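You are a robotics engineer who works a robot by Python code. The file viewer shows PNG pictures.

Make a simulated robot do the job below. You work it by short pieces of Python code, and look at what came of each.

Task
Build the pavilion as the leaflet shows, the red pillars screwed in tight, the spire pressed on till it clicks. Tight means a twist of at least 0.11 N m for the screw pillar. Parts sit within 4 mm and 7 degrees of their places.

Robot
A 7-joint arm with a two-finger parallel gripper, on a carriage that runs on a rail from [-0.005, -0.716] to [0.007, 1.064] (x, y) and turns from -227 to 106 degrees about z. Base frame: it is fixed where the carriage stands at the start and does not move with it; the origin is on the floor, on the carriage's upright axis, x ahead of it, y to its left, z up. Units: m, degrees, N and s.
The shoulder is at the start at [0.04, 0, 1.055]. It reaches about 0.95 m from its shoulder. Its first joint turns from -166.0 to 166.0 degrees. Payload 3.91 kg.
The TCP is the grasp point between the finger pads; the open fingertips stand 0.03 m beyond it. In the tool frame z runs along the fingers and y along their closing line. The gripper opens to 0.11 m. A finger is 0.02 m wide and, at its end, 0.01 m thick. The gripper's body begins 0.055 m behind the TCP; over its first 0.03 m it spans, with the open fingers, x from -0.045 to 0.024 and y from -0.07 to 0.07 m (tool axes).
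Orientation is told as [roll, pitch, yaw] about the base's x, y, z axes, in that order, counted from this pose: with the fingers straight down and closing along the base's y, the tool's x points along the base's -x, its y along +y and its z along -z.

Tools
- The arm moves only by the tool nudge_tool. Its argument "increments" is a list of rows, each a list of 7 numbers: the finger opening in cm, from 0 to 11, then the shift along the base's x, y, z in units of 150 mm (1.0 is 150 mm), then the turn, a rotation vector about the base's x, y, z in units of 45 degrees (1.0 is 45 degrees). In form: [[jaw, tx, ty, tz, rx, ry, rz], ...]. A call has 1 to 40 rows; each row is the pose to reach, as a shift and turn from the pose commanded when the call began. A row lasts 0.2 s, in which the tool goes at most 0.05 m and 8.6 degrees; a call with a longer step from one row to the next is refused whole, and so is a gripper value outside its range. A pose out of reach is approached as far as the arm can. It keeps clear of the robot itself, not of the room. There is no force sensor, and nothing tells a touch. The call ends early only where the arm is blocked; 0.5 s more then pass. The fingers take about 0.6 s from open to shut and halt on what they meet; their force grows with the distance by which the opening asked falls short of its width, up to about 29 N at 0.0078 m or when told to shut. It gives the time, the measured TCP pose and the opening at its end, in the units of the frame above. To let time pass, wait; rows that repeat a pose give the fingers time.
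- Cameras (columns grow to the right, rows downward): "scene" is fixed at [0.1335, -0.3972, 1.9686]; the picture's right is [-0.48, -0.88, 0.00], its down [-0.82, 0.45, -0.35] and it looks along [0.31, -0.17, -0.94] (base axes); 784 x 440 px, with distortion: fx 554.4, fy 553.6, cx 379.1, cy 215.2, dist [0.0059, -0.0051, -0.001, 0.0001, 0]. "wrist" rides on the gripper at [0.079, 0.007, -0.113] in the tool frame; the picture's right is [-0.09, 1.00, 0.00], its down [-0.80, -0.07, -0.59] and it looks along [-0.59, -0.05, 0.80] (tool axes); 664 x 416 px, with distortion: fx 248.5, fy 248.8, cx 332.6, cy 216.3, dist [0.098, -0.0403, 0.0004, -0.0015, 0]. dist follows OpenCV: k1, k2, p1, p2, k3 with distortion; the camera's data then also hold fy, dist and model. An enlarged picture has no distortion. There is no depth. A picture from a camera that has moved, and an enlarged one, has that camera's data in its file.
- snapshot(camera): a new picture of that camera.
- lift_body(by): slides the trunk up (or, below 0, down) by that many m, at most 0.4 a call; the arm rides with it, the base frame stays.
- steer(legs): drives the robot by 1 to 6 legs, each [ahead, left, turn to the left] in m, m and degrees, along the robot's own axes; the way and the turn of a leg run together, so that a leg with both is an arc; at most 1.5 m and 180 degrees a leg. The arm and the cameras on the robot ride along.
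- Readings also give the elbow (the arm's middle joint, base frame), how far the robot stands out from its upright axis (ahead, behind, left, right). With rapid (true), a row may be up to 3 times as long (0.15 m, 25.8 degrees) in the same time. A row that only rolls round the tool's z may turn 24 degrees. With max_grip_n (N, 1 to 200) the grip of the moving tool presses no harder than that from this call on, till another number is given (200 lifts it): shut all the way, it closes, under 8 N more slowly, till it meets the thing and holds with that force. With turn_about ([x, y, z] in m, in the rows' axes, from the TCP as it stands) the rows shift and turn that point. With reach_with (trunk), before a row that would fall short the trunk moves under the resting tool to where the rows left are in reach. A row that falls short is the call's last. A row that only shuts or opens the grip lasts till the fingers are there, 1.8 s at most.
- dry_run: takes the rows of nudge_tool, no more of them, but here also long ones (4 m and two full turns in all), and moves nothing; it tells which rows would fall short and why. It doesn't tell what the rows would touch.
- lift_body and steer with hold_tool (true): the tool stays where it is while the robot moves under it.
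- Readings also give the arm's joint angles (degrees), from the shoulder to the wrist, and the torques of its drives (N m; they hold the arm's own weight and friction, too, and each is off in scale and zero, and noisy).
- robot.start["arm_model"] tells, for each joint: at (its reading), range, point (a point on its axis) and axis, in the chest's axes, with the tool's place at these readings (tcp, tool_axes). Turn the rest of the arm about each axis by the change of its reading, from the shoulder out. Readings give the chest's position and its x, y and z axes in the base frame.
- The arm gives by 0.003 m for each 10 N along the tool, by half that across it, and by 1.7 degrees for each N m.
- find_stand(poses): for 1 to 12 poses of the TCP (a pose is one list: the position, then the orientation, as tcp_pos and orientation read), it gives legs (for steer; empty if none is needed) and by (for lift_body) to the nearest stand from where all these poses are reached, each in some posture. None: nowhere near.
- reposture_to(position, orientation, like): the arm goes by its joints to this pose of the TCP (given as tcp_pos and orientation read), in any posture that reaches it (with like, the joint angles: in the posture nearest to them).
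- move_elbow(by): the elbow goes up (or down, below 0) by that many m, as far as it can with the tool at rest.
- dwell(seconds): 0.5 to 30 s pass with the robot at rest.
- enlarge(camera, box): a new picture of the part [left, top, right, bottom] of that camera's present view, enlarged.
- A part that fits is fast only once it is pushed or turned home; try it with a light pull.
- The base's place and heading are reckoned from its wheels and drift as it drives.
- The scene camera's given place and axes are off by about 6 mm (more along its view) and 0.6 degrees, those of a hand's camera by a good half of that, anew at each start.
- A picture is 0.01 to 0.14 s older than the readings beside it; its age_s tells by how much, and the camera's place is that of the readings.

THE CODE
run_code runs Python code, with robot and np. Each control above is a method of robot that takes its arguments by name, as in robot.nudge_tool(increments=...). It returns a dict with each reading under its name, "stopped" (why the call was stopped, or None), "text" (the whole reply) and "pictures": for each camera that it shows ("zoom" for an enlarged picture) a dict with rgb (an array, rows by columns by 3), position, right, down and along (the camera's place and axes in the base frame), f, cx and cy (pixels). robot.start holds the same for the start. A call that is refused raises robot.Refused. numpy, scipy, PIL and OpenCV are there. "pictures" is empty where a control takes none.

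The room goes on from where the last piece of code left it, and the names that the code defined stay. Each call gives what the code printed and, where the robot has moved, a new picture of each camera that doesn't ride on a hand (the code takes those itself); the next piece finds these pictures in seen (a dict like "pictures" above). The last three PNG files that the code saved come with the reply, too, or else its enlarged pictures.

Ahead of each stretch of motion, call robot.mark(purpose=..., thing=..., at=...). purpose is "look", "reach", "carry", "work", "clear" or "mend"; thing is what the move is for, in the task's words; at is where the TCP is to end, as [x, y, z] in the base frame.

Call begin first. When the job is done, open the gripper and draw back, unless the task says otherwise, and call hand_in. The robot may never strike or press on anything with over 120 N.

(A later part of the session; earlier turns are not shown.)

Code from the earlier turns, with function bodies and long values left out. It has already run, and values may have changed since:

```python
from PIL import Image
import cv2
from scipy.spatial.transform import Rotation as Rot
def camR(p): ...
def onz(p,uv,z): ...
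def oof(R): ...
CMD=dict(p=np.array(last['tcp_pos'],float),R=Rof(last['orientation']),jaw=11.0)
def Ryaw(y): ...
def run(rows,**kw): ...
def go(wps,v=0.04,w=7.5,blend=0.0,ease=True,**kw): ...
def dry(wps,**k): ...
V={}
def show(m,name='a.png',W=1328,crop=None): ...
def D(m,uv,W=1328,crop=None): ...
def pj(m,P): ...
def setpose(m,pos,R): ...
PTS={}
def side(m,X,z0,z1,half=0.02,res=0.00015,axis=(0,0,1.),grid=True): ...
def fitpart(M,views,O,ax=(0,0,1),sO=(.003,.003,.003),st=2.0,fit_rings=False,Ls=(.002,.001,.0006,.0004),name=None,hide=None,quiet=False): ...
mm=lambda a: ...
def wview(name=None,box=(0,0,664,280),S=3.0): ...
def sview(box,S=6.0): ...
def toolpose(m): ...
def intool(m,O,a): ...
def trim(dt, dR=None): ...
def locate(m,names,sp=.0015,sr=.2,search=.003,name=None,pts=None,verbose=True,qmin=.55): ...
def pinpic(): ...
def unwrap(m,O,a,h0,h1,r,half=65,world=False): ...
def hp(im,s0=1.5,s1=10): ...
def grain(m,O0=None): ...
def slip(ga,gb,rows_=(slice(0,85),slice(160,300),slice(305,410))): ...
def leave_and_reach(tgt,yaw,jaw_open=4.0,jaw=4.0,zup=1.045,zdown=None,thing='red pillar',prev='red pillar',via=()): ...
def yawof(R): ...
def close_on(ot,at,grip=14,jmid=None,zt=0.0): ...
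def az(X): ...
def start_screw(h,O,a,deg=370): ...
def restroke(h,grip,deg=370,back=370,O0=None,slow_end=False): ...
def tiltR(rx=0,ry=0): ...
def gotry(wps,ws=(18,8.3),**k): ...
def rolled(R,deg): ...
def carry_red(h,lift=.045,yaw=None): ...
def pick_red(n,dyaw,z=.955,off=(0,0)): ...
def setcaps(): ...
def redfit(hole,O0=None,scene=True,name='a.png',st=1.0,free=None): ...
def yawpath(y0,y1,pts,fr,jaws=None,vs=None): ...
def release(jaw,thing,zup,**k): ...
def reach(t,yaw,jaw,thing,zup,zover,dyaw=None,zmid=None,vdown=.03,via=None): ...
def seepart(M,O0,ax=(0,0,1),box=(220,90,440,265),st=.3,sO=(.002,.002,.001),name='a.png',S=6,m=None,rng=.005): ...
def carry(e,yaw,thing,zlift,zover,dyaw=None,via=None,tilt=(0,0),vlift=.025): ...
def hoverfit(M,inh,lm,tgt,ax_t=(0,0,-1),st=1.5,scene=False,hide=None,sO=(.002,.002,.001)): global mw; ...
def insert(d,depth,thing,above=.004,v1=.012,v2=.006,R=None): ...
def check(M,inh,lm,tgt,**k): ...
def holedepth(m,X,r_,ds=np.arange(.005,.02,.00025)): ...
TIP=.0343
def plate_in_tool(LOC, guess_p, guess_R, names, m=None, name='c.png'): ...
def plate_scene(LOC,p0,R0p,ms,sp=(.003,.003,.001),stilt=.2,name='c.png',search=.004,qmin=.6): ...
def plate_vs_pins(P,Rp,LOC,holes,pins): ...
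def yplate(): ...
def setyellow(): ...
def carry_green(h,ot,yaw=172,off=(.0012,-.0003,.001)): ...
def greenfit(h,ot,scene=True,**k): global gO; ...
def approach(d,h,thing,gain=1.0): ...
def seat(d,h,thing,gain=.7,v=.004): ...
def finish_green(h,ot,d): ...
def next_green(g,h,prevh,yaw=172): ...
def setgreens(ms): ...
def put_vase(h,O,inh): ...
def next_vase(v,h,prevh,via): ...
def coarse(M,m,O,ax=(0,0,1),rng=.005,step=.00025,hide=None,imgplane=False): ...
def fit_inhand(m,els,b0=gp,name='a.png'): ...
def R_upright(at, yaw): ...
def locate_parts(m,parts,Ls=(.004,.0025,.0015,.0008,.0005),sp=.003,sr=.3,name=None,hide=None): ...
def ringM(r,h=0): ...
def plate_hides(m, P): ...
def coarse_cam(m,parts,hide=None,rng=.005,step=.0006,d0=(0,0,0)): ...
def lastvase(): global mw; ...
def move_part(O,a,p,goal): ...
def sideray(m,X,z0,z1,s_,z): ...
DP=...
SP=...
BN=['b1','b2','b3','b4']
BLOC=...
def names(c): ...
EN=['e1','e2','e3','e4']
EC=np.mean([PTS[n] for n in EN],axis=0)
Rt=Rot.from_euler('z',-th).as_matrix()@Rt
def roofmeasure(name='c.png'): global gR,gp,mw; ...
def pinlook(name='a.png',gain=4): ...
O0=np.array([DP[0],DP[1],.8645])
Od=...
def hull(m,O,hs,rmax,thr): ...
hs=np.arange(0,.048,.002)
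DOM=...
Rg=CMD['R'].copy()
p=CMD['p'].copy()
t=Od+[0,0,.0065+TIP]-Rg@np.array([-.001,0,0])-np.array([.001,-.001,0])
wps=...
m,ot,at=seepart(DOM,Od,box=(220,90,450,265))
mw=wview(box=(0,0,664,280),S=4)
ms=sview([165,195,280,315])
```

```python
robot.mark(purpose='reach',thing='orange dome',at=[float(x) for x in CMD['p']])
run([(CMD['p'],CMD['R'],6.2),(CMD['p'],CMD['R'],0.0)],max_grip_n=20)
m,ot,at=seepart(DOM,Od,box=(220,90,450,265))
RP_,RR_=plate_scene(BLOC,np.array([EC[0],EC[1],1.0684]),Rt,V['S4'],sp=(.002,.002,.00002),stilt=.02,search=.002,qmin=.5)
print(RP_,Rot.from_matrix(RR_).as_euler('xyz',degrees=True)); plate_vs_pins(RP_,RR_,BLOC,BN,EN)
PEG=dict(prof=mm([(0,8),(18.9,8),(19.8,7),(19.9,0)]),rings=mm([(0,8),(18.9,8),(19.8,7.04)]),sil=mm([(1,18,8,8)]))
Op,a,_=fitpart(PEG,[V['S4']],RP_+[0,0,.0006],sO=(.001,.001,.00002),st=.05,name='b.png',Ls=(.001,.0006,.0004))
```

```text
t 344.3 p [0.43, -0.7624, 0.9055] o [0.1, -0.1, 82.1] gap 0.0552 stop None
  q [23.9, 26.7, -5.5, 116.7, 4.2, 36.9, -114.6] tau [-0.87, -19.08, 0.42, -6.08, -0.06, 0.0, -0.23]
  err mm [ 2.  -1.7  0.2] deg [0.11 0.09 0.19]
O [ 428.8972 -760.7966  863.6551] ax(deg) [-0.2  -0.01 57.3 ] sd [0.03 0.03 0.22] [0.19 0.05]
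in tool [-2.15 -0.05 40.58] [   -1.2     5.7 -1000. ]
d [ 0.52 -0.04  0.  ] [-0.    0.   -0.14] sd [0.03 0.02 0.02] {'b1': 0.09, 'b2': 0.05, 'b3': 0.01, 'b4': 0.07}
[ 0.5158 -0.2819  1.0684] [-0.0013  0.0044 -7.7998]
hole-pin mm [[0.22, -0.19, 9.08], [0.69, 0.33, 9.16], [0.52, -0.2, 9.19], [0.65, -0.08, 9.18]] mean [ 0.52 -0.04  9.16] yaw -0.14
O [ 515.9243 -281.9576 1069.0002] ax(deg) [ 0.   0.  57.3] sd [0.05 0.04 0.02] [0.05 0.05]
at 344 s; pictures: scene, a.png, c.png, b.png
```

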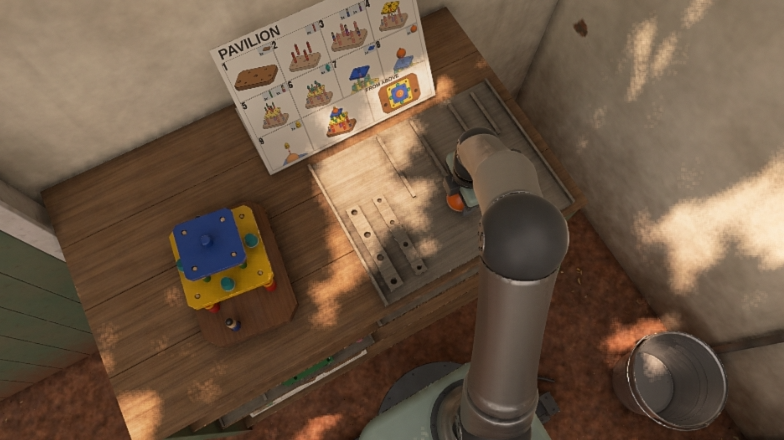

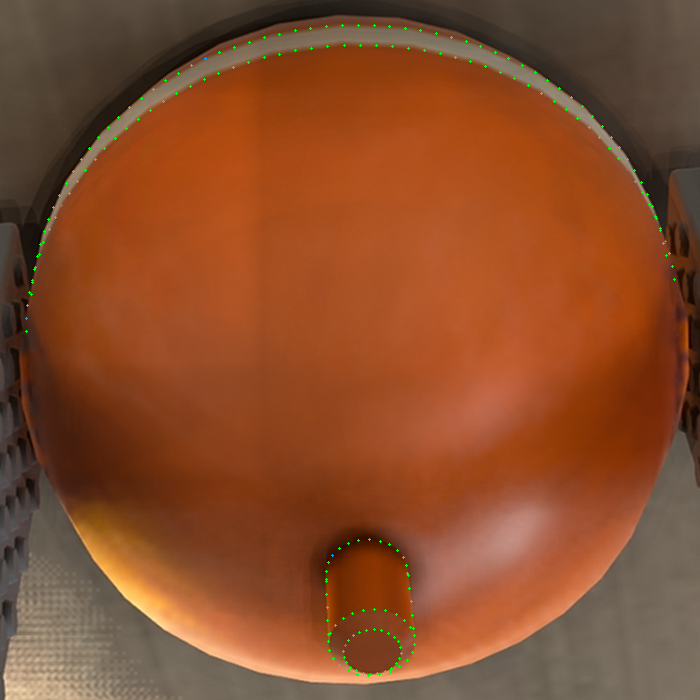

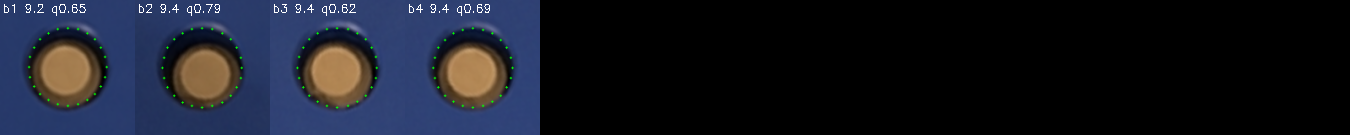

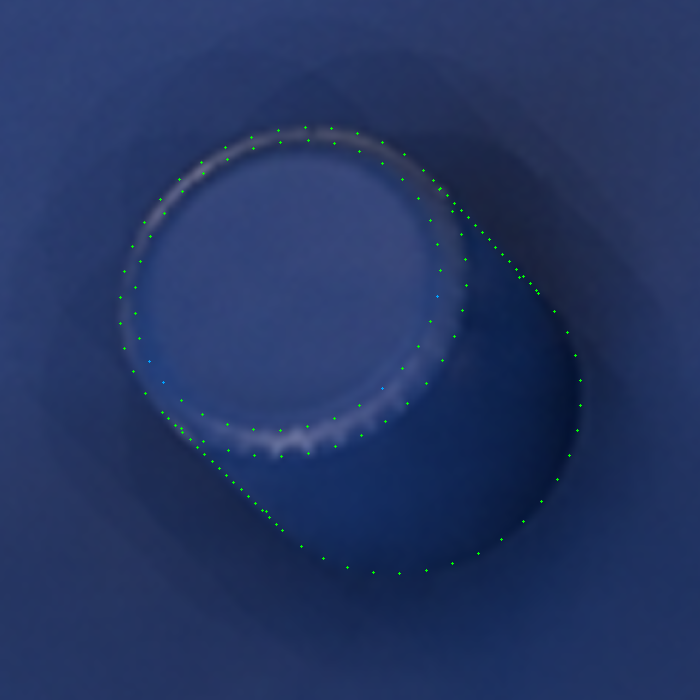

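```python
for i,n in enumerate(BN): PTS['b%d'%(i+5)]=RP_+RR_@BLOC[n]
PEGO=np.array([.51585,-.28195,1.0691])
Rg=CMD['R'].copy(); p=CMD['p'].copy(); otd=ot.copy(); atd=at.copy()
e=PEGO+[0,0,.0245]-Rg@otd+np.array([.0006,.0012,0])
wps=[(p+[0,0,.05],Rg,0,.024),(np.array([.48,-.52,1.16]),Rg,0,.042),(np.array([e[0],e[1],1.162]),Rg,0,.04),(e,Rg,0,.014)]
dry(wps,w=8.3,blend=.7)
robot.mark(purpose='carry',thing='orange dome',at=[float(x) for x in e])
go(wps,w=8.3,blend=.7)
LM=['yc1','yc2','v5','b5','b8']
m,O,a=hoverfit(DOM,otd,LM,PEGO,ax_t=atd,st=.7)
```

```text
20 rows; every row is in reach
t 348.8 p [0.5178, -0.2825, 1.1366] o [0.1, 0.0, 82.1] gap 0.0552 stop None
  q [-19.2, 24.5, 14.0, 79.2, -5.9, 77.1, -49.0] tau [-0.86, -21.04, 2.56, -8.4, -0.09, 0.01, -0.22]
  err mm [1.7 0.4 2.4] deg [0.01 0.1  0.19]
locate d [-0.44  0.18  0.54] [-0.1   0.    0.15] {'yc1': 0.1, 'yc2': 0.08, 'v5': 0.53, 'b5': 0.08, 'b8': 0.1}
O [ 515.7574 -281.5162 1094.1496] ax(deg) [-0.17  0.36 57.29] sd [0.03 0.03 0.25] [0.23 0.05]
O-target mm [-0.09  0.43 25.05] in tool [-2.14 -0.07 40.77] [  -4.68    6.01 -999.97] tool [ 0.5155 -0.2836  1.1349] [ 0.12  0.07 82.11] cmd [ 0.5161 -0.2829  1.1342]
at 349 s; pictures: scene, c.png, a.png, b.png
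```

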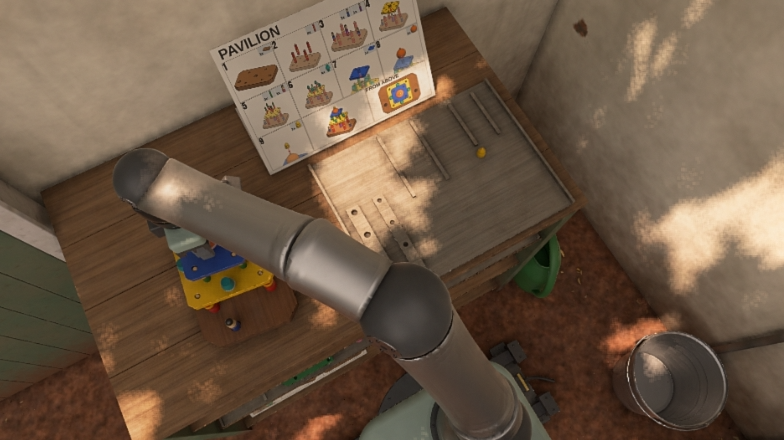

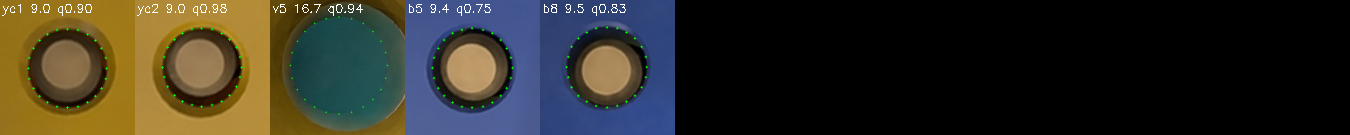

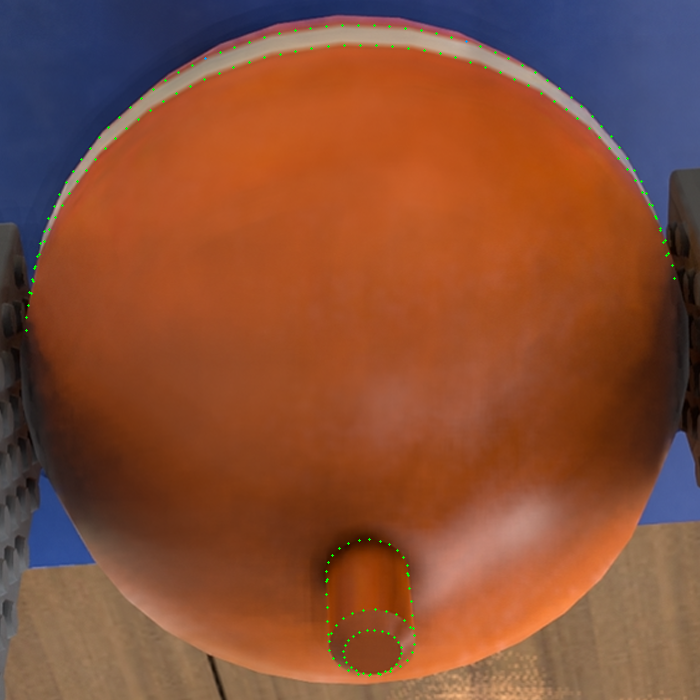

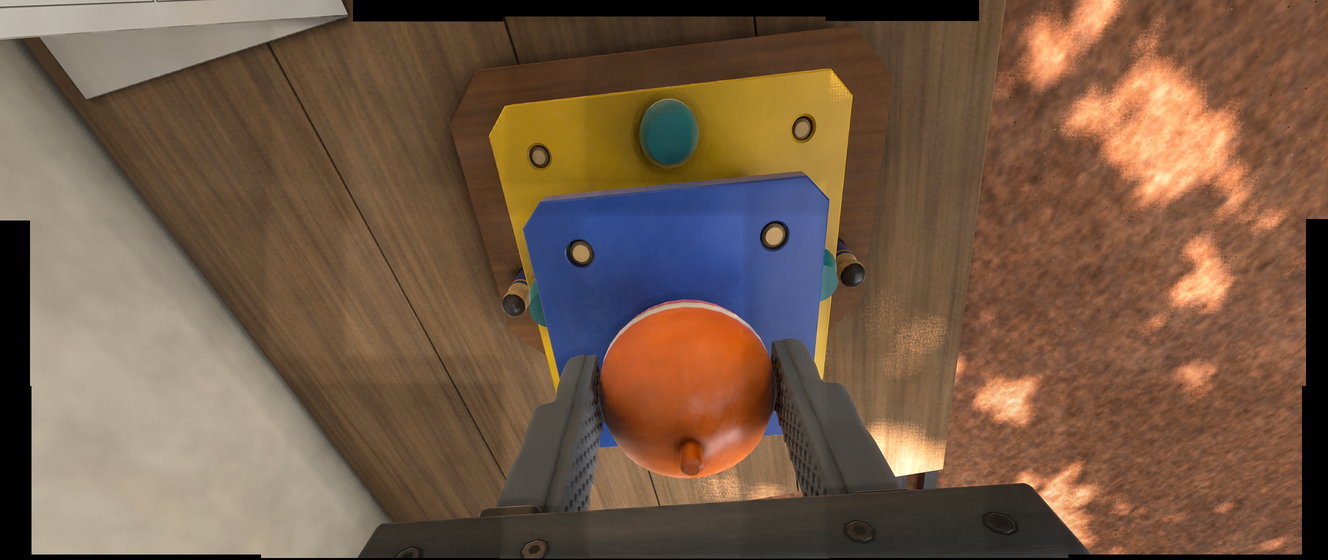

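```python
LM=['yc1','yc2','b5','b8']
p=CMD['p'].copy(); e=p+[0,-.0004,-.0245]
robot.mark(purpose='carry',thing='orange dome',at=[float(x) for x in e])
go([(p+[0,-.0004,-.009],None,0,.003),(e,None,0,.005)])
m,O,a=hoverfit(DOM,otd,LM,PEGO,ax_t=atd,st=.7)
```

```text
t 350.8 p [0.5173, -0.2851, 1.112] o [0.1, -0.1, 82.1] gap 0.0552 stop None
  q [-18.9, 25.1, 14.0, 82.2, -6.0, 73.5, -49.1] tau [-0.45, -19.52, 2.03, -7.72, -0.15, 0.11, -0.29]
  err mm [ 1.2 -1.8  2.3] deg [0.11 0.09 0.19]
locate d [-0.98  2.35  0.88] [-0.74  0.12  0.15] {'yc1': 0.03, 'yc2': 0.06, 'b5': 0.11, 'b8': 0.08}
O [ 516.2221 -282.0496 1069.81  ] ax(deg) [-0.07  0.74 57.29] sd [0.03 0.03 0.25] [0.22 0.05]
O-target mm [ 0.37 -0.1   0.71] in tool [-2.12 -0.03 40.59] [  -2.15    5.43 -999.98] tool [ 0.5161 -0.2837  1.1104] [ 0.14  0.6  82.13] cmd [ 0.5161 -0.2833  1.1097]
at 351 s; pictures: scene, c.png, a.png, b.png
```

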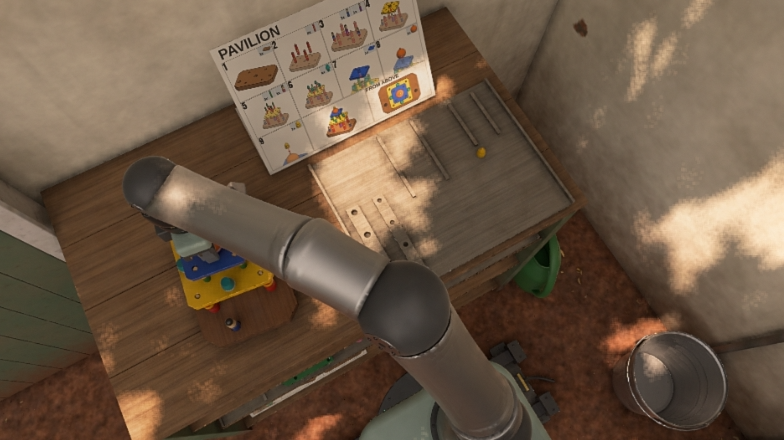

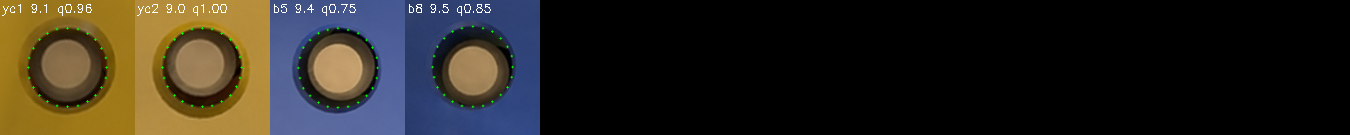

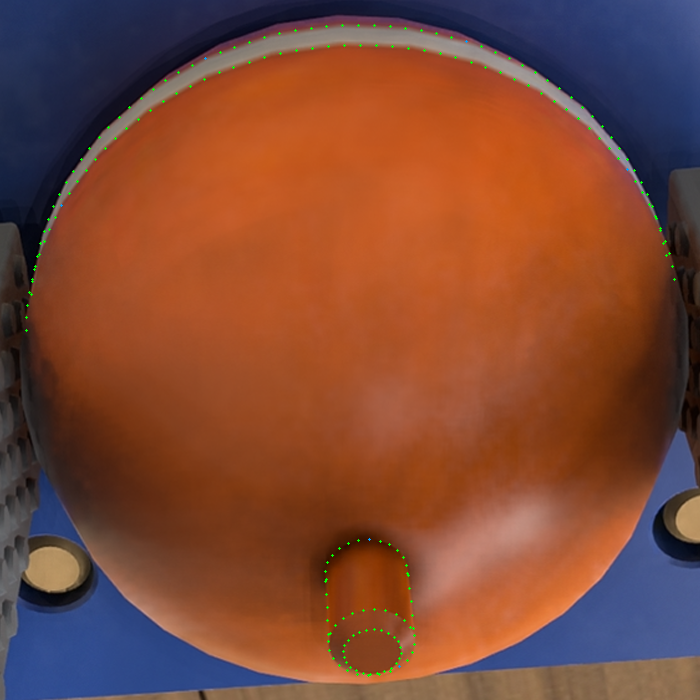

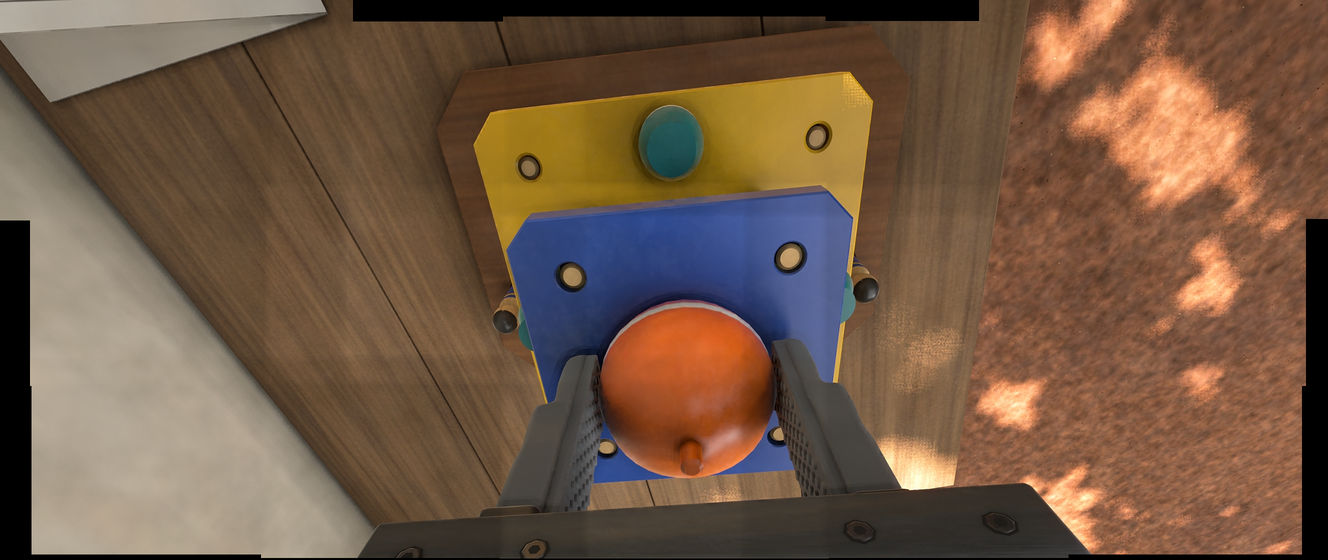

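```python
release(7.0,'orange dome',1.17)
m,O,a=hoverfit(DOM,otd,LM,PEGO,ax_t=atd,st=.3)
V['L']=mw
Os=np.array([SP[0],SP[1],.8645])
ims=[]
for k in ['C','H','K','F']:
    ims.append(side(V[k],SP,.845,.90,half=.014,res=.00008))
Image.fromarray(np.hstack(ims)).save('b.png')
for k in ['C','H','K','F']:
    d_=V[k]['position']-Os; print(k,np.round(d_,4),np.degrees(np.arctan2(d_[2]-.013,np.hypot(d_[0],d_[1]))))
```

```text
t 351.4 p [0.5193, -0.2855, 1.1101] o [0.2, -0.1, 82.1] gap 0.0703 stop None
  q [-18.8, 25.2, 14.0, 82.3, -5.9, 73.4, -49.1] tau [-1.27, -21.07, 2.26, -8.13, -0.15, 0.0, -0.13]
  err mm [ 3.2 -2.2  0.4] deg [0.13 0.18 0.19]
locate d [-0.55  0.46 -0.42] [-0.13 -0.01 -0.01] {'yc1': 0.07, 'yc2': 0.05, 'b5': 0.08, 'b8': 0.12}
O [ 516.219  -282.0389 1070.1138] ax(deg) [-0.01  0.1  57.3 ] sd [0.03 0.03 0.21] [0.19 0.05]
O-target mm [ 0.37 -0.09  1.01] in tool [-3.15  0.43 39.47] [  -2.25    4.15 -999.99] tool [ 0.5163 -0.2853  1.1096] [ 0.21 -0.03 82.12] cmd [ 0.5161 -0.2833  1.1097]
C [0.0972 0.2913 0.3176] 44.76635787374043
H [ 0.0785 -0.1144  0.1686] 48.26429309395871
K [-0.0838  0.0172  0.1521] 58.42355775334327
F [-0.0945 -0.0607  0.1908] 57.72639307746149
at 351 s; pictures: scene, c.png, a.png, b.png
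```

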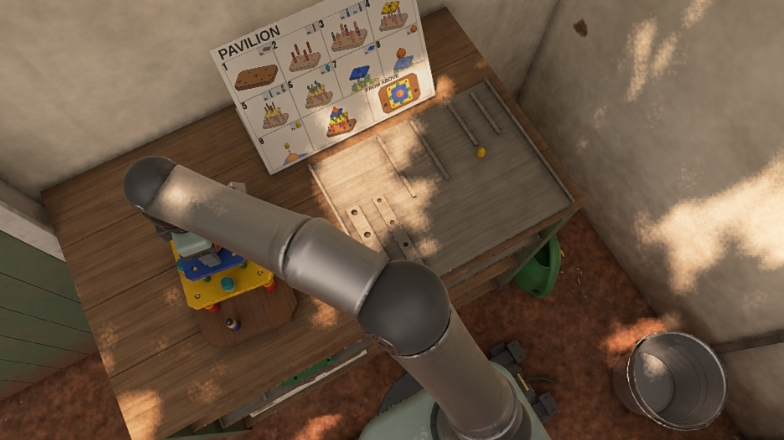

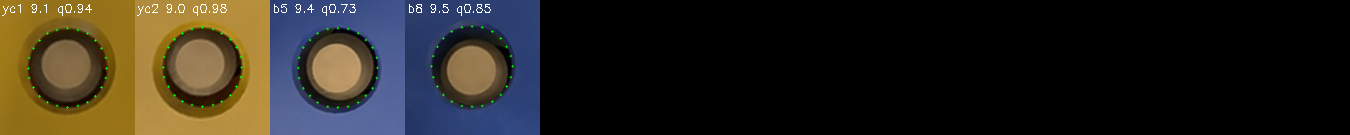

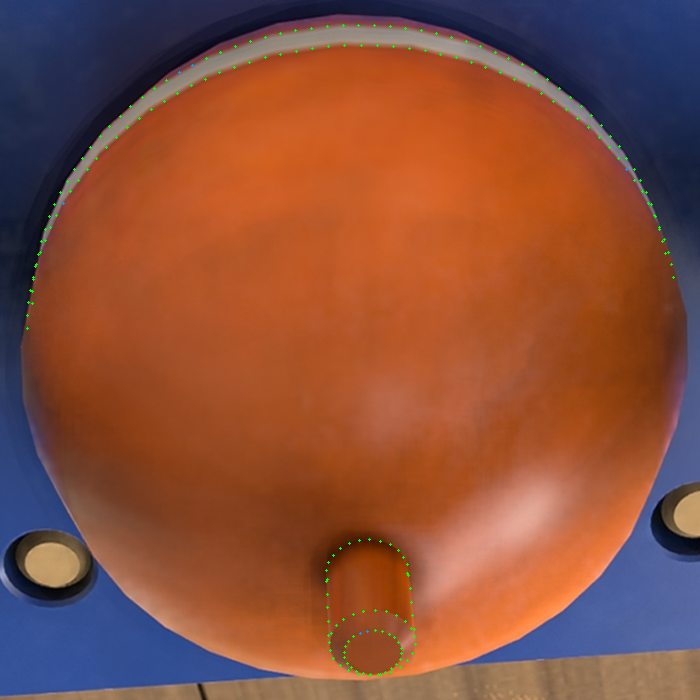

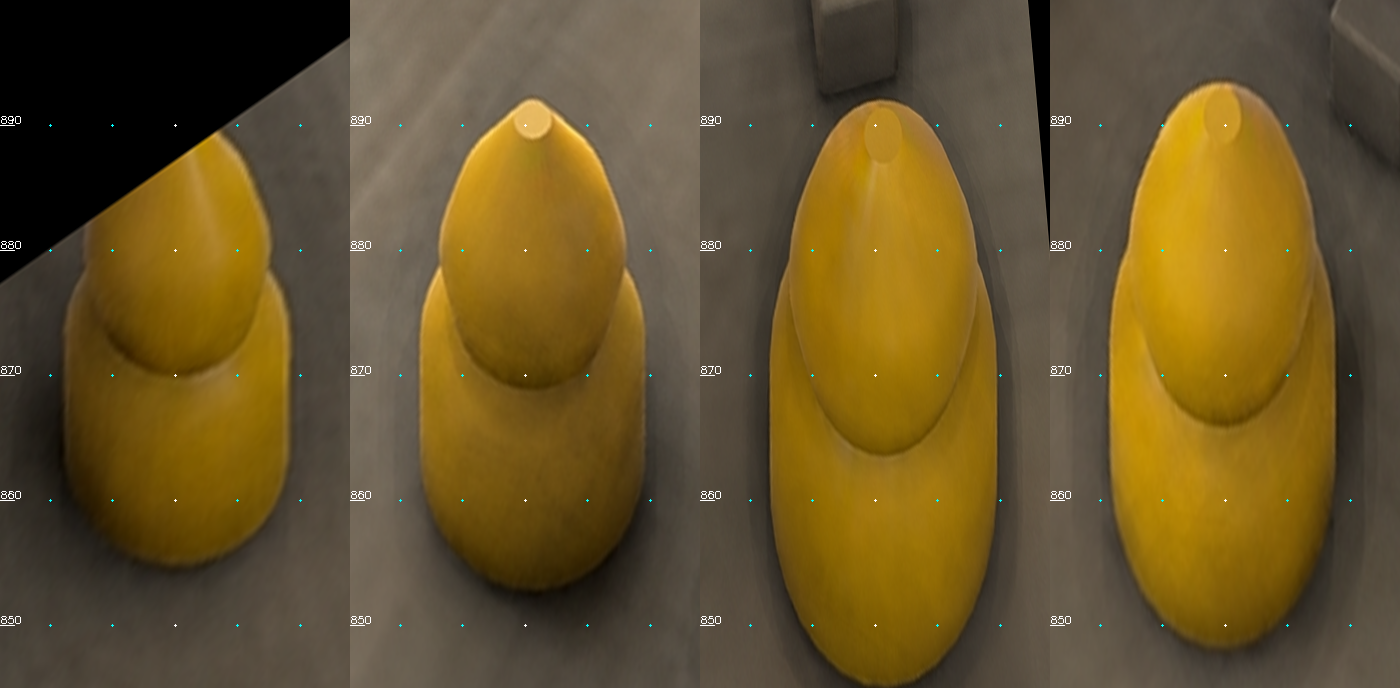

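```python
SPI=dict(prof=mm([(0,8.95),(8,8.95),(12,5.5),(15.3,7.45),(21,5),(26,1.5),(26.05,0)]),rings=mm([(0,9),(26,1.5),(15.3,7.5),(8,9)]),sil=mm([(1,7,9,9)]))
Os,a,M_=fitpart(SPI,[V['F'],V['S3'],V['H']],np.array([SP[0],SP[1],.8645]),sO=(.001,.001,.00002),st=.05,fit_rings=True,name='a.png',Ls=(.001,.0006,.0004,.0003))
hs=np.arange(0,.027,.001)
Oh,a,_=fitpart(M_,[V['H']],Os,sO=(.001,.001,.00002),st=.05,Ls=(.001,.0006,.0004,.0003))
print(np.round(hull(V['H'],Oh,hs,.011,lambda im:(im[...,0]>1.7*im[...,2]+5))*1000,1).tolist())
```

```text
O [ 500.9141 -860.763   864.5   ] ax(deg) [-0.  -0.  57.3] sd [0.03 0.03 0.02] [0.05 0.05]
[[-0.14, 9.04], [25.88, 1.6], [14.89, 7.68], [8.18, 9.11]]
O [ 500.9697 -860.6606  864.499 ] ax(deg) [-0.   -0.01 57.3 ] sd [0.04 0.05 0.02] [0.05 0.05]
[9.0, 9.1, 9.1, 9.1, 9.1, 9.1, 9.1, 9.2, 9.2, 9.0, 8.8, 8.5, 8.3, 8.1, 7.8, 7.6, 7.5, 7.2, 6.9, 6.5, 6.0, 5.3, 4.6, 3.8, 3.0, 2.3, 1.4]
at 351 s; pictures: a.png
```

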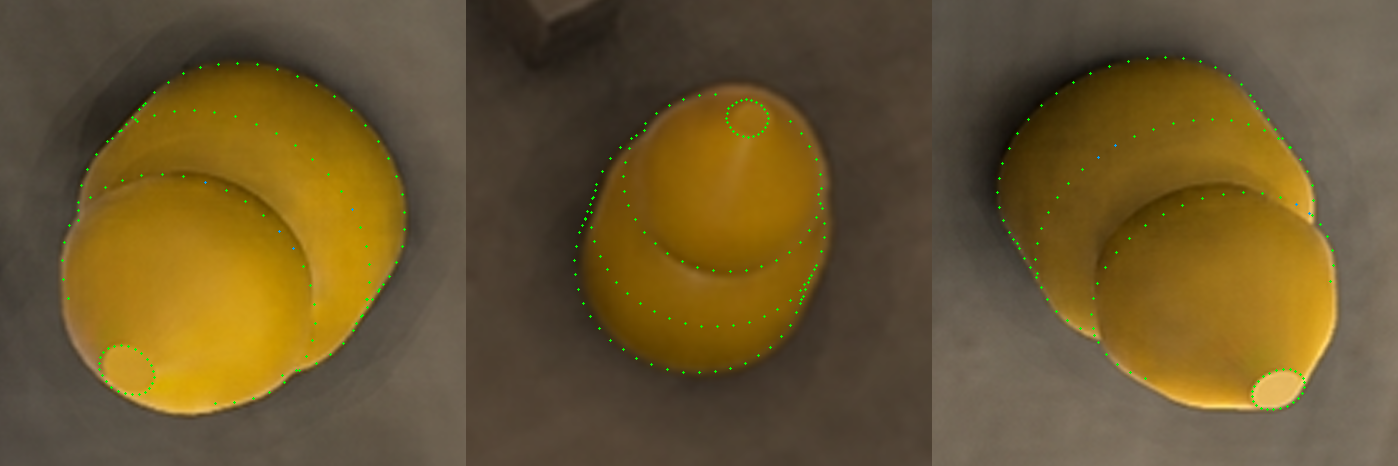

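```python
SPI=dict(prof=mm([(0,8.95),(8.5,8.95),(12,5.5),(15.0,7.4),(20,5.8),(26,1.5),(26.05,0)]),rings=mm([(0,9),(26,1.5),(15.0,7.52)]),sil=mm([(1,7,9,9)]))
Os=np.array([.5008,-.8609,.8645])
Rg=Ryaw(20); p=CMD['p'].copy(); Rn=CMD['R'].copy()
t=Os+[0,0,.0042+TIP]-Rg@np.array([-.001,0,0])-np.array([.001,-.001,0])
wps=[(p+[0,0,.062],Rn,7.0,.028),(np.array([.51,-.47,1.15]),Ryaw(62),5.0,.045),(np.array([t[0],t[1],.975]),Rg,3.2,.045),(t,Rg,3.2,.02)]
dry(wps,w=8.3,blend=.7)
robot.mark(purpose='reach',thing='yellow spire',at=[float(x) for x in t])
go(wps,w=8.3,blend=.7)
m,ot,at=seepart(SPI,Os,box=(290,130,400,235)); V['M']=m
mw=wview(box=(0,0,664,280),S=4); show(mw,'b.png')
ms=sview([165,195,280,315]); show(ms,'c.png',900); V['S5']=ms
```

```text
22 rows; every row is in reach
t 356.3 p [0.5007, -0.8629, 0.9023] o [0.2, 0.2, 20.0] gap 0.0318 stop None
  q [26.2, 40.1, -11.1, 92.8, 9.7, 48.3, -61.6] tau [-1.11, -24.45, -0.94, -6.52, -0.11, -0.05, -0.16]
  err mm [ 1.8 -2.7 -0.7] deg [ 0.12  0.26 -0.  ]
O [ 500.7344 -863.5207  865.4064] ax(deg) [-0.13  0.08 57.3 ] sd [0.17 0.07 0.39] [0.12 0.19]
in tool [-2.23  0.61 39.2 ] [    2.5     4.6 -1000. ]
at 356 s; pictures: scene, a.png, b.png, c.png
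```

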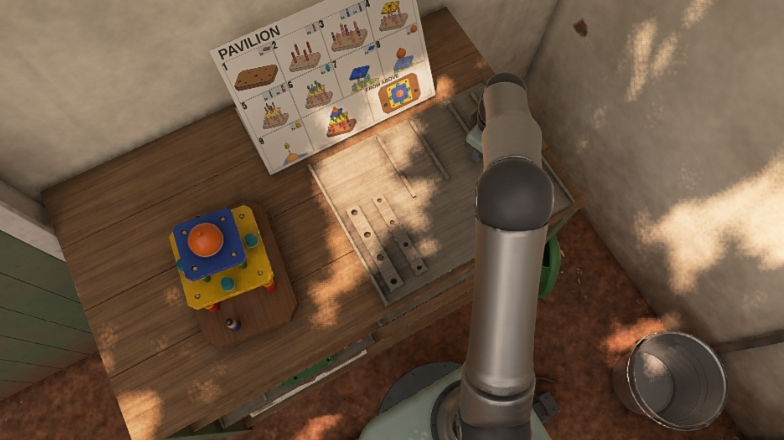

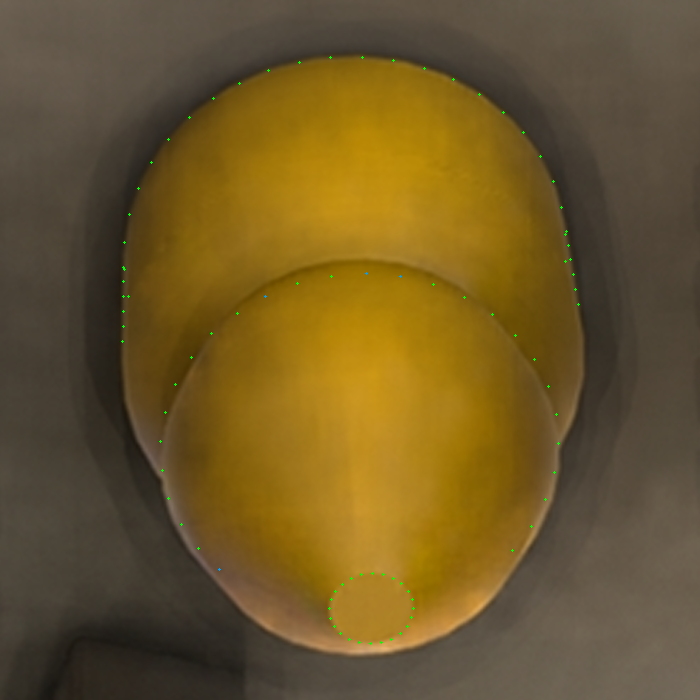

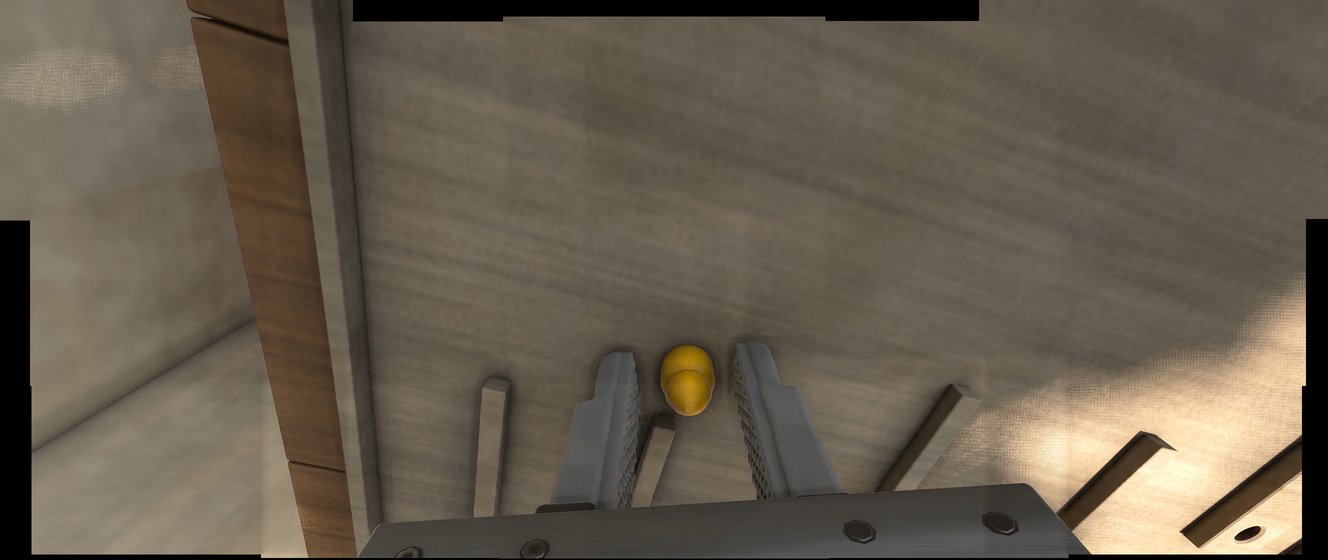

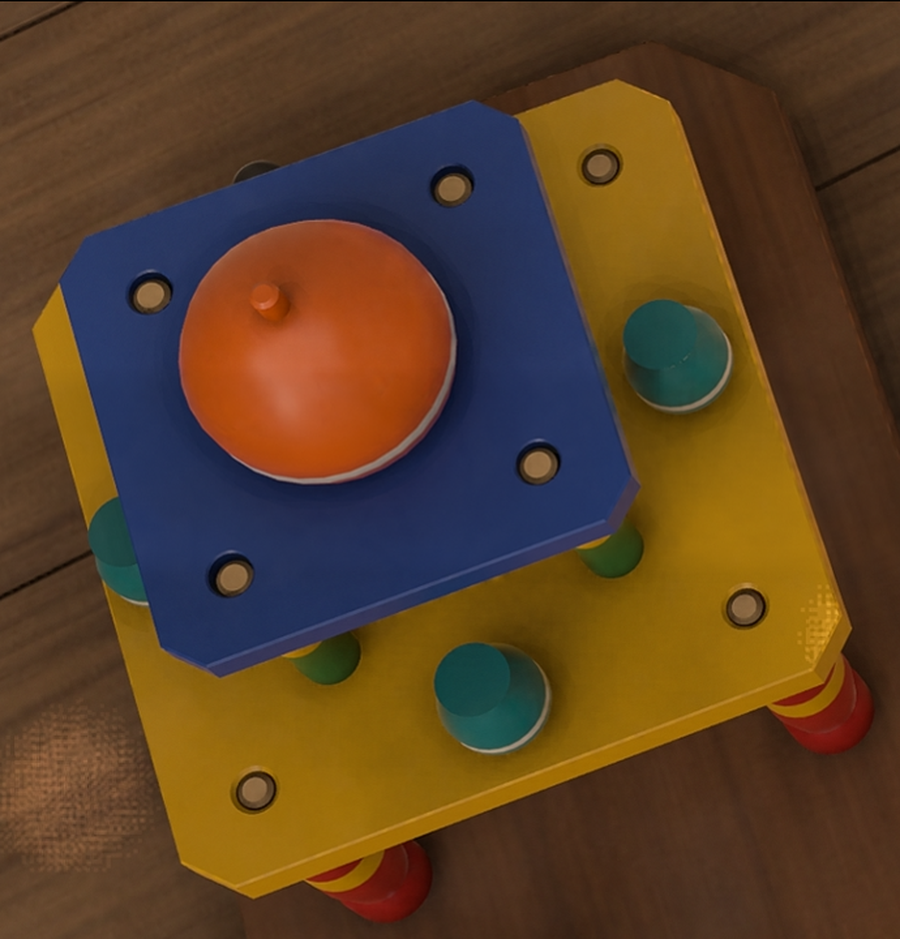

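```python
p_,R_=trim([-.0009,.0004,.0026],[.003,-.0015,0]); print(oof(R_))
robot.mark(purpose='reach',thing='yellow spire',at=[float(x) for x in p_])
run([(p_,R_,2.7),(p_,R_,2.3),(p_,R_,0.0)],max_grip_n=200)
m,ot,at=seepart(SPI,Os,box=(290,130,400,235)); V['N']=m; show(m,'b.png',900)
RP_,RR_=plate_scene(BLOC,RP_,RR_,V['S5'],sp=(.002,.002,.00002),stilt=.02,search=.002,qmin=.5,name='d.png')
for i,n in enumerate(BN): PTS['b%d'%(i+5)]=RP_+RR_@BLOC[n]
locate(V['L'],LM)
Od2,a,_=fitpart(DOM,[V['S5'],V['L']],PEGO,sO=(.001,.001,.002),st=.3,name='c.png',Ls=(.001,.0006,.0004)); print(RP_,Od2-PEGO)
```

```text
[-0.1719 -0.0859 20.0001]
t 357.2 p [0.5017, -0.8621, 0.9028] o [-0.1, -0.3, 19.9] gap 0.0171 stop None
  q [26.1, 40.1, -11.0, 93.2, 9.8, 47.3, -61.6] tau [-0.94, -24.49, -0.78, -6.56, -0.07, -0.08, -0.23]
  err mm [ 2.1 -2.5  2.4] deg [ 0.14 -0.18 -0.1 ]
O [ 501.4555 -861.8939  864.5674] ax(deg) [-0.33  0.62 57.29] sd [0.25 0.08 0.46] [0.16 0.22]
in tool [-1.36  0.35 36.69] [   -2.4     9.2 -1000. ]
d [ 0.02 -0.07 -0.  ] [-0.  0.  0.] sd [0.03 0.02 0.02] {'b1': 0.06, 'b2': 0.02, 'b3': 0.01, 'b4': 0.04}
locate d [ 0.05 -0.15 -0.04] [0.04 0.01 0.  ] {'yc1': 0.08, 'yc2': 0.05, 'b5': 0.07, 'b8': 0.11}
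O [ 516.2371 -282.1118 1070.0969] ax(deg) [ 0.02  0.04 57.3 ] sd [0.04 0.04 0.07] [0.08 0.06]
[ 0.5158 -0.282   1.0684] [ 0.0004 -0.0002  0.001 ]
at 357 s; pictures: scene, b.png, d.png, c.png
```

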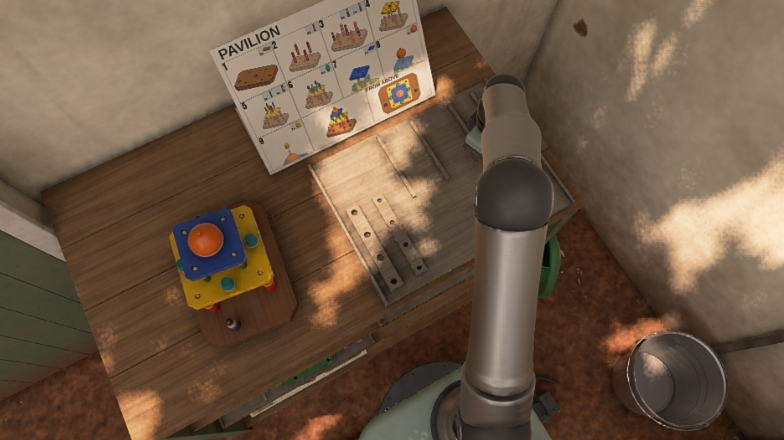

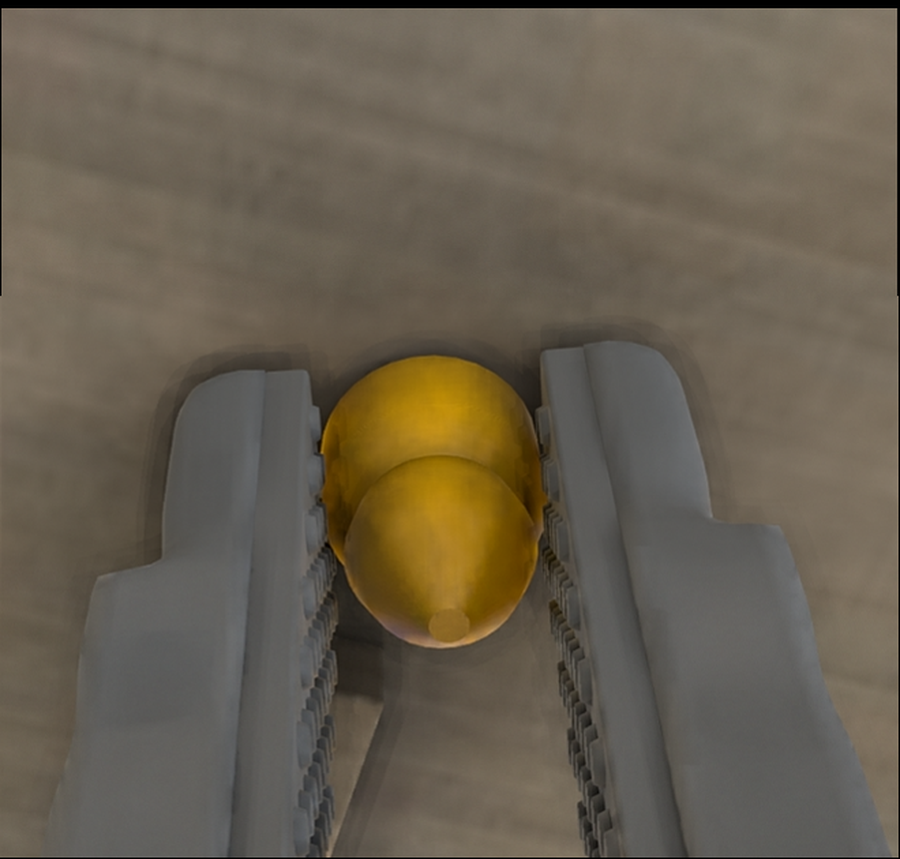

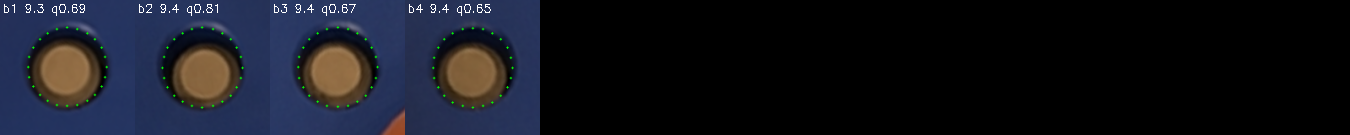

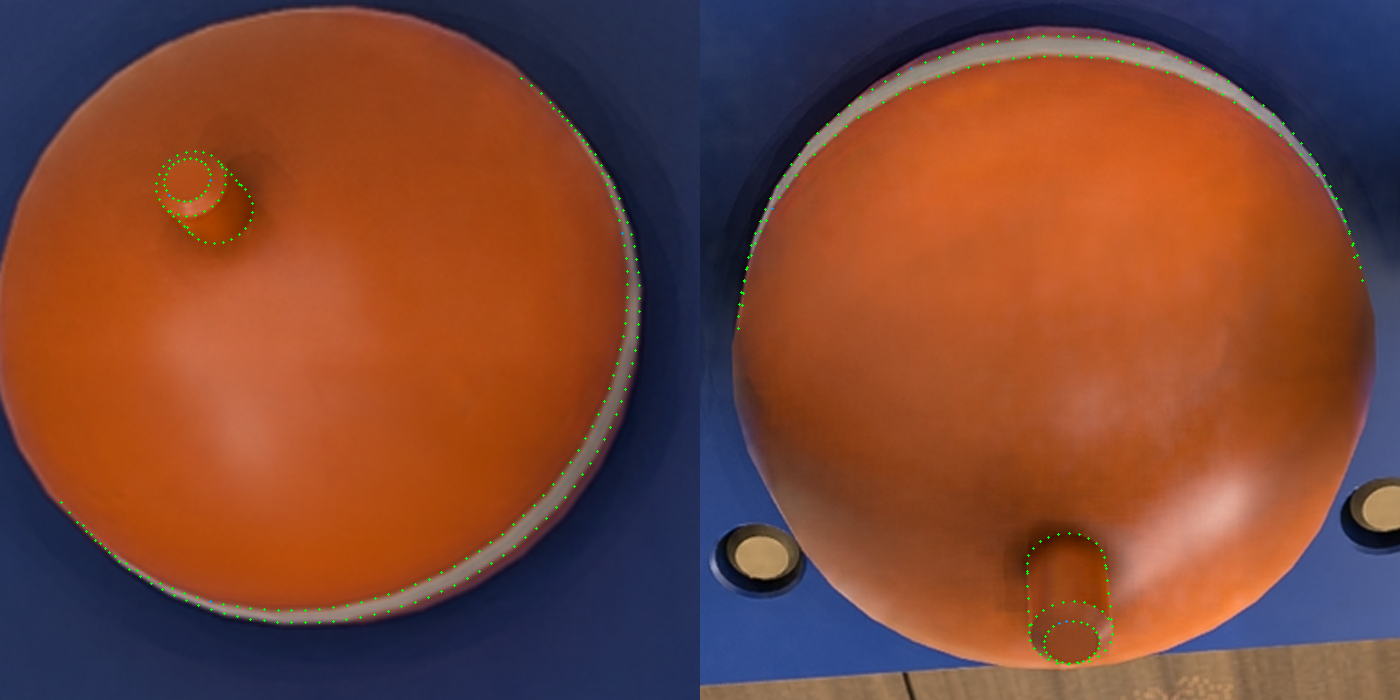

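```python
ots=np.array([-.00136,.0002,.0367]); ats=np.array([0,.004,-1.])
PINB=Od2+[0,0,.0461]
Rg=CMD['R'].copy(); p=CMD['p'].copy()
e=PINB+[0,0,.009+.0045]-Rg@ots+np.array([.0004,.0008,0])
wps=[(p+[0,0,.045],Rg,0,.024),(np.array([.51,-.52,1.19]),Rg,0,.044),(np.array([e[0],e[1],1.195]),Rg,0,.04),(e,Rg,0,.014)]
dry(wps,w=8.3,blend=.7)
robot.mark(purpose='carry',thing='yellow spire',at=[float(x) for x in e])
go(wps,w=8.3,blend=.7)
mw=wview(box=(0,0,664,280),S=4); show(mw,'b.png')
locate(mw,['yc2','yc3','yc1','b5','b6','b8'],name='c.png',search=.004)
m=wview(box=(270,110,420,250),S=6); setpose(m,mw['position'],camR(mw)); show(m,'a.png',1000)
```

```text
22 rows; every row is in reach
t 361.9 p [0.5157, -0.2846, 1.1662] o [0.1, -0.1, 20.0] gap 0.0171 stop None
  q [-27.4, 23.4, 2.3, 75.2, -0.8, 81.4, 9.4] tau [-0.98, -20.59, 1.34, -8.56, -0.09, -0.05, -0.25]
  err mm [ 0.4 -2.7 -0.2] deg [0.26 0.08 0.  ]
locate d [-1.17 -0.39 -0.14] [0.19 0.   0.14] {'yc2': 0.17, 'yc3': 0.12, 'b5': 0.28, 'b6': 0.3, 'b8': 0.05}
at 362 s; pictures: scene, b.png, c.png, a.png
```

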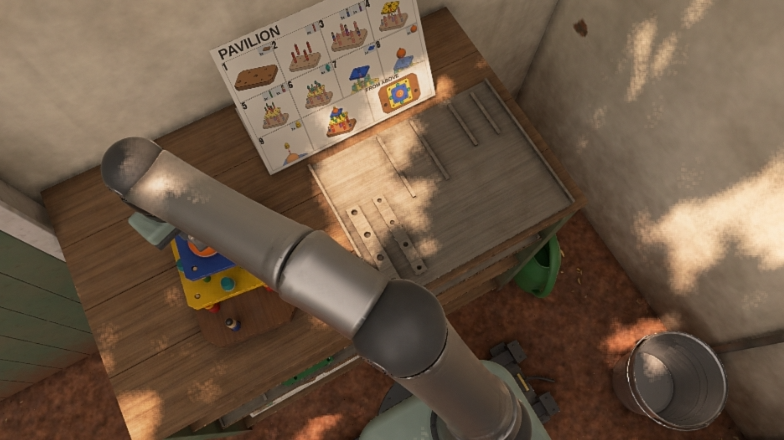

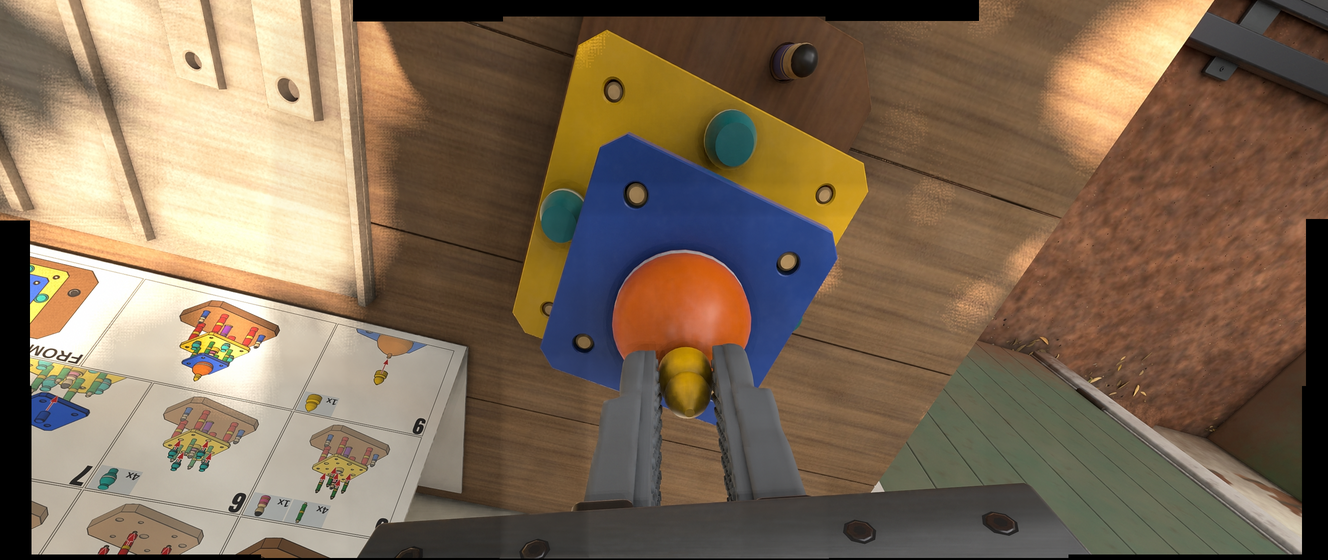

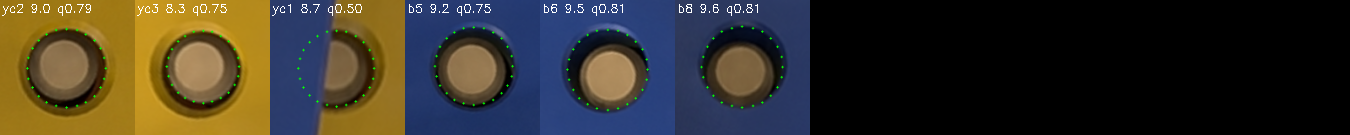

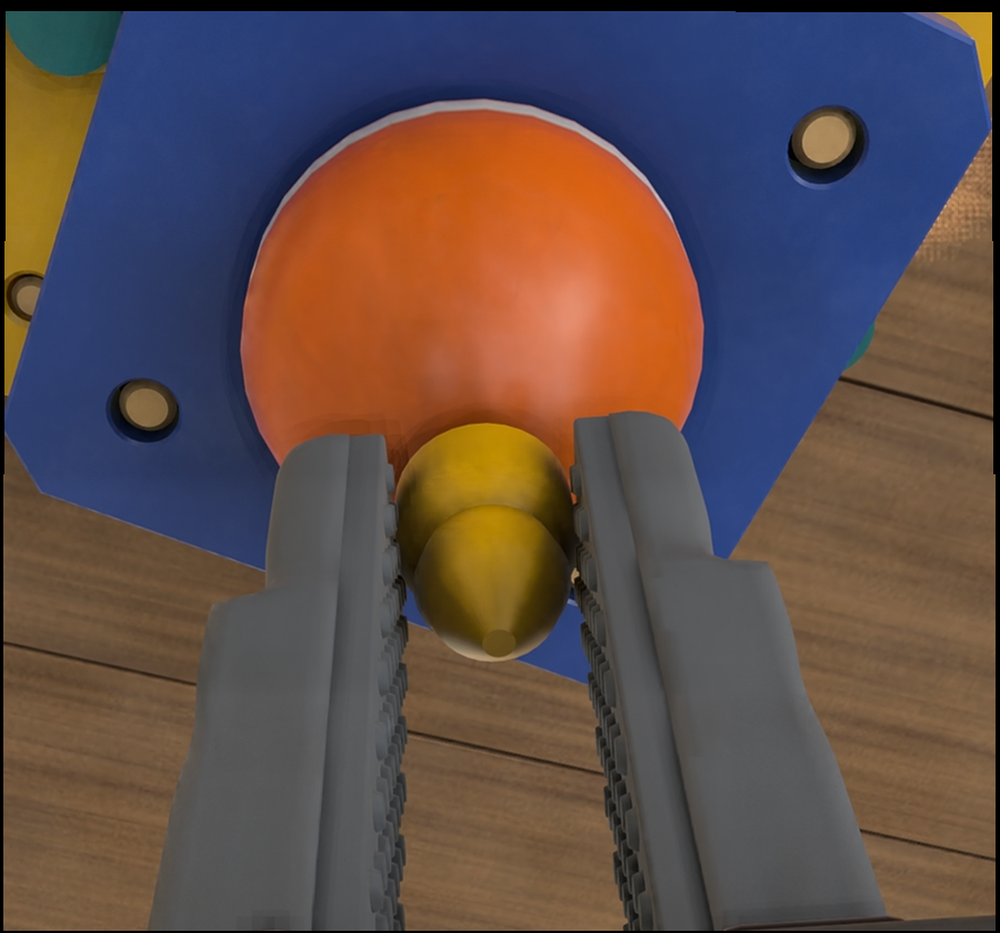

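```python
DOMB=dict(prof=DOM['prof'],rings=mm([(15.6,28)]))
SPI2=dict(prof=SPI['prof'],rings=mm([(0,9),(26,1.5)]),sil=[])
LM=['yc2','yc3','b5','b6','b8']
def spiremeasure(pic=True,fixz=True):
    global mw
    mw=wview(box=(200,0,480,250),S=6)
    locate(mw,LM,name=None,search=.004,sr=.15)
    p,R=toolpose(mw)
    Odd,ad,_=fitpart(DOMB,[mw],Od2,sO=(.001,.001,.00002 if fixz else .003),st=.01,Ls=(.001,.0006,.0004),quiet=True,name='c.png' if pic else None)
    O1=coarse(SPI2,mw,p+R@ots,R@ats,.002,step=.0002)
    O,a,_=fitpart(SPI2,[mw],O1,R@ats,sO=(.002,.002,.00002),st=2,Ls=(.0008,.0006,.0004,.0003),quiet=True,name='a.png' if pic else None)
    o_,a_=intool(mw,O,a)
    print('tool',p,np.round(oof(R),2),'cmd',CMD['p']); print('dome moved',np.round((Odd-Od2)*1000,2),'spire in tool',np.round(o_*1000,2),np.round(a_*1000,1),'tilt',np.round(np.degrees(a[:2]),2))
    d=O-(Odd+[0,0,.0461]); print('spire foot - pin foot',np.round(d*1000,2)); return d,mw
d,m=spiremeasure()
```

```text
locate d [-1.09  0.62 -0.36] [-0.01 -0.   -0.03] {'yc2': 0.22, 'yc3': 0.08, 'b5': 0.04, 'b6': 0.06, 'b8': 0.11}
tool [ 0.5138 -0.2826  1.1656] [ 0.11  0.04 20.01] cmd [ 0.5153 -0.2819  1.1664]
dome moved [0.05 0.07 0.  ] spire in tool [-1.55 -0.14 36.7 ] [   2.8   28.2 -999.6] tilt [-0.63  1.38]
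spire foot - pin foot [-1.   -0.1  12.68]
at 362 s; pictures: c.png, a.png
```

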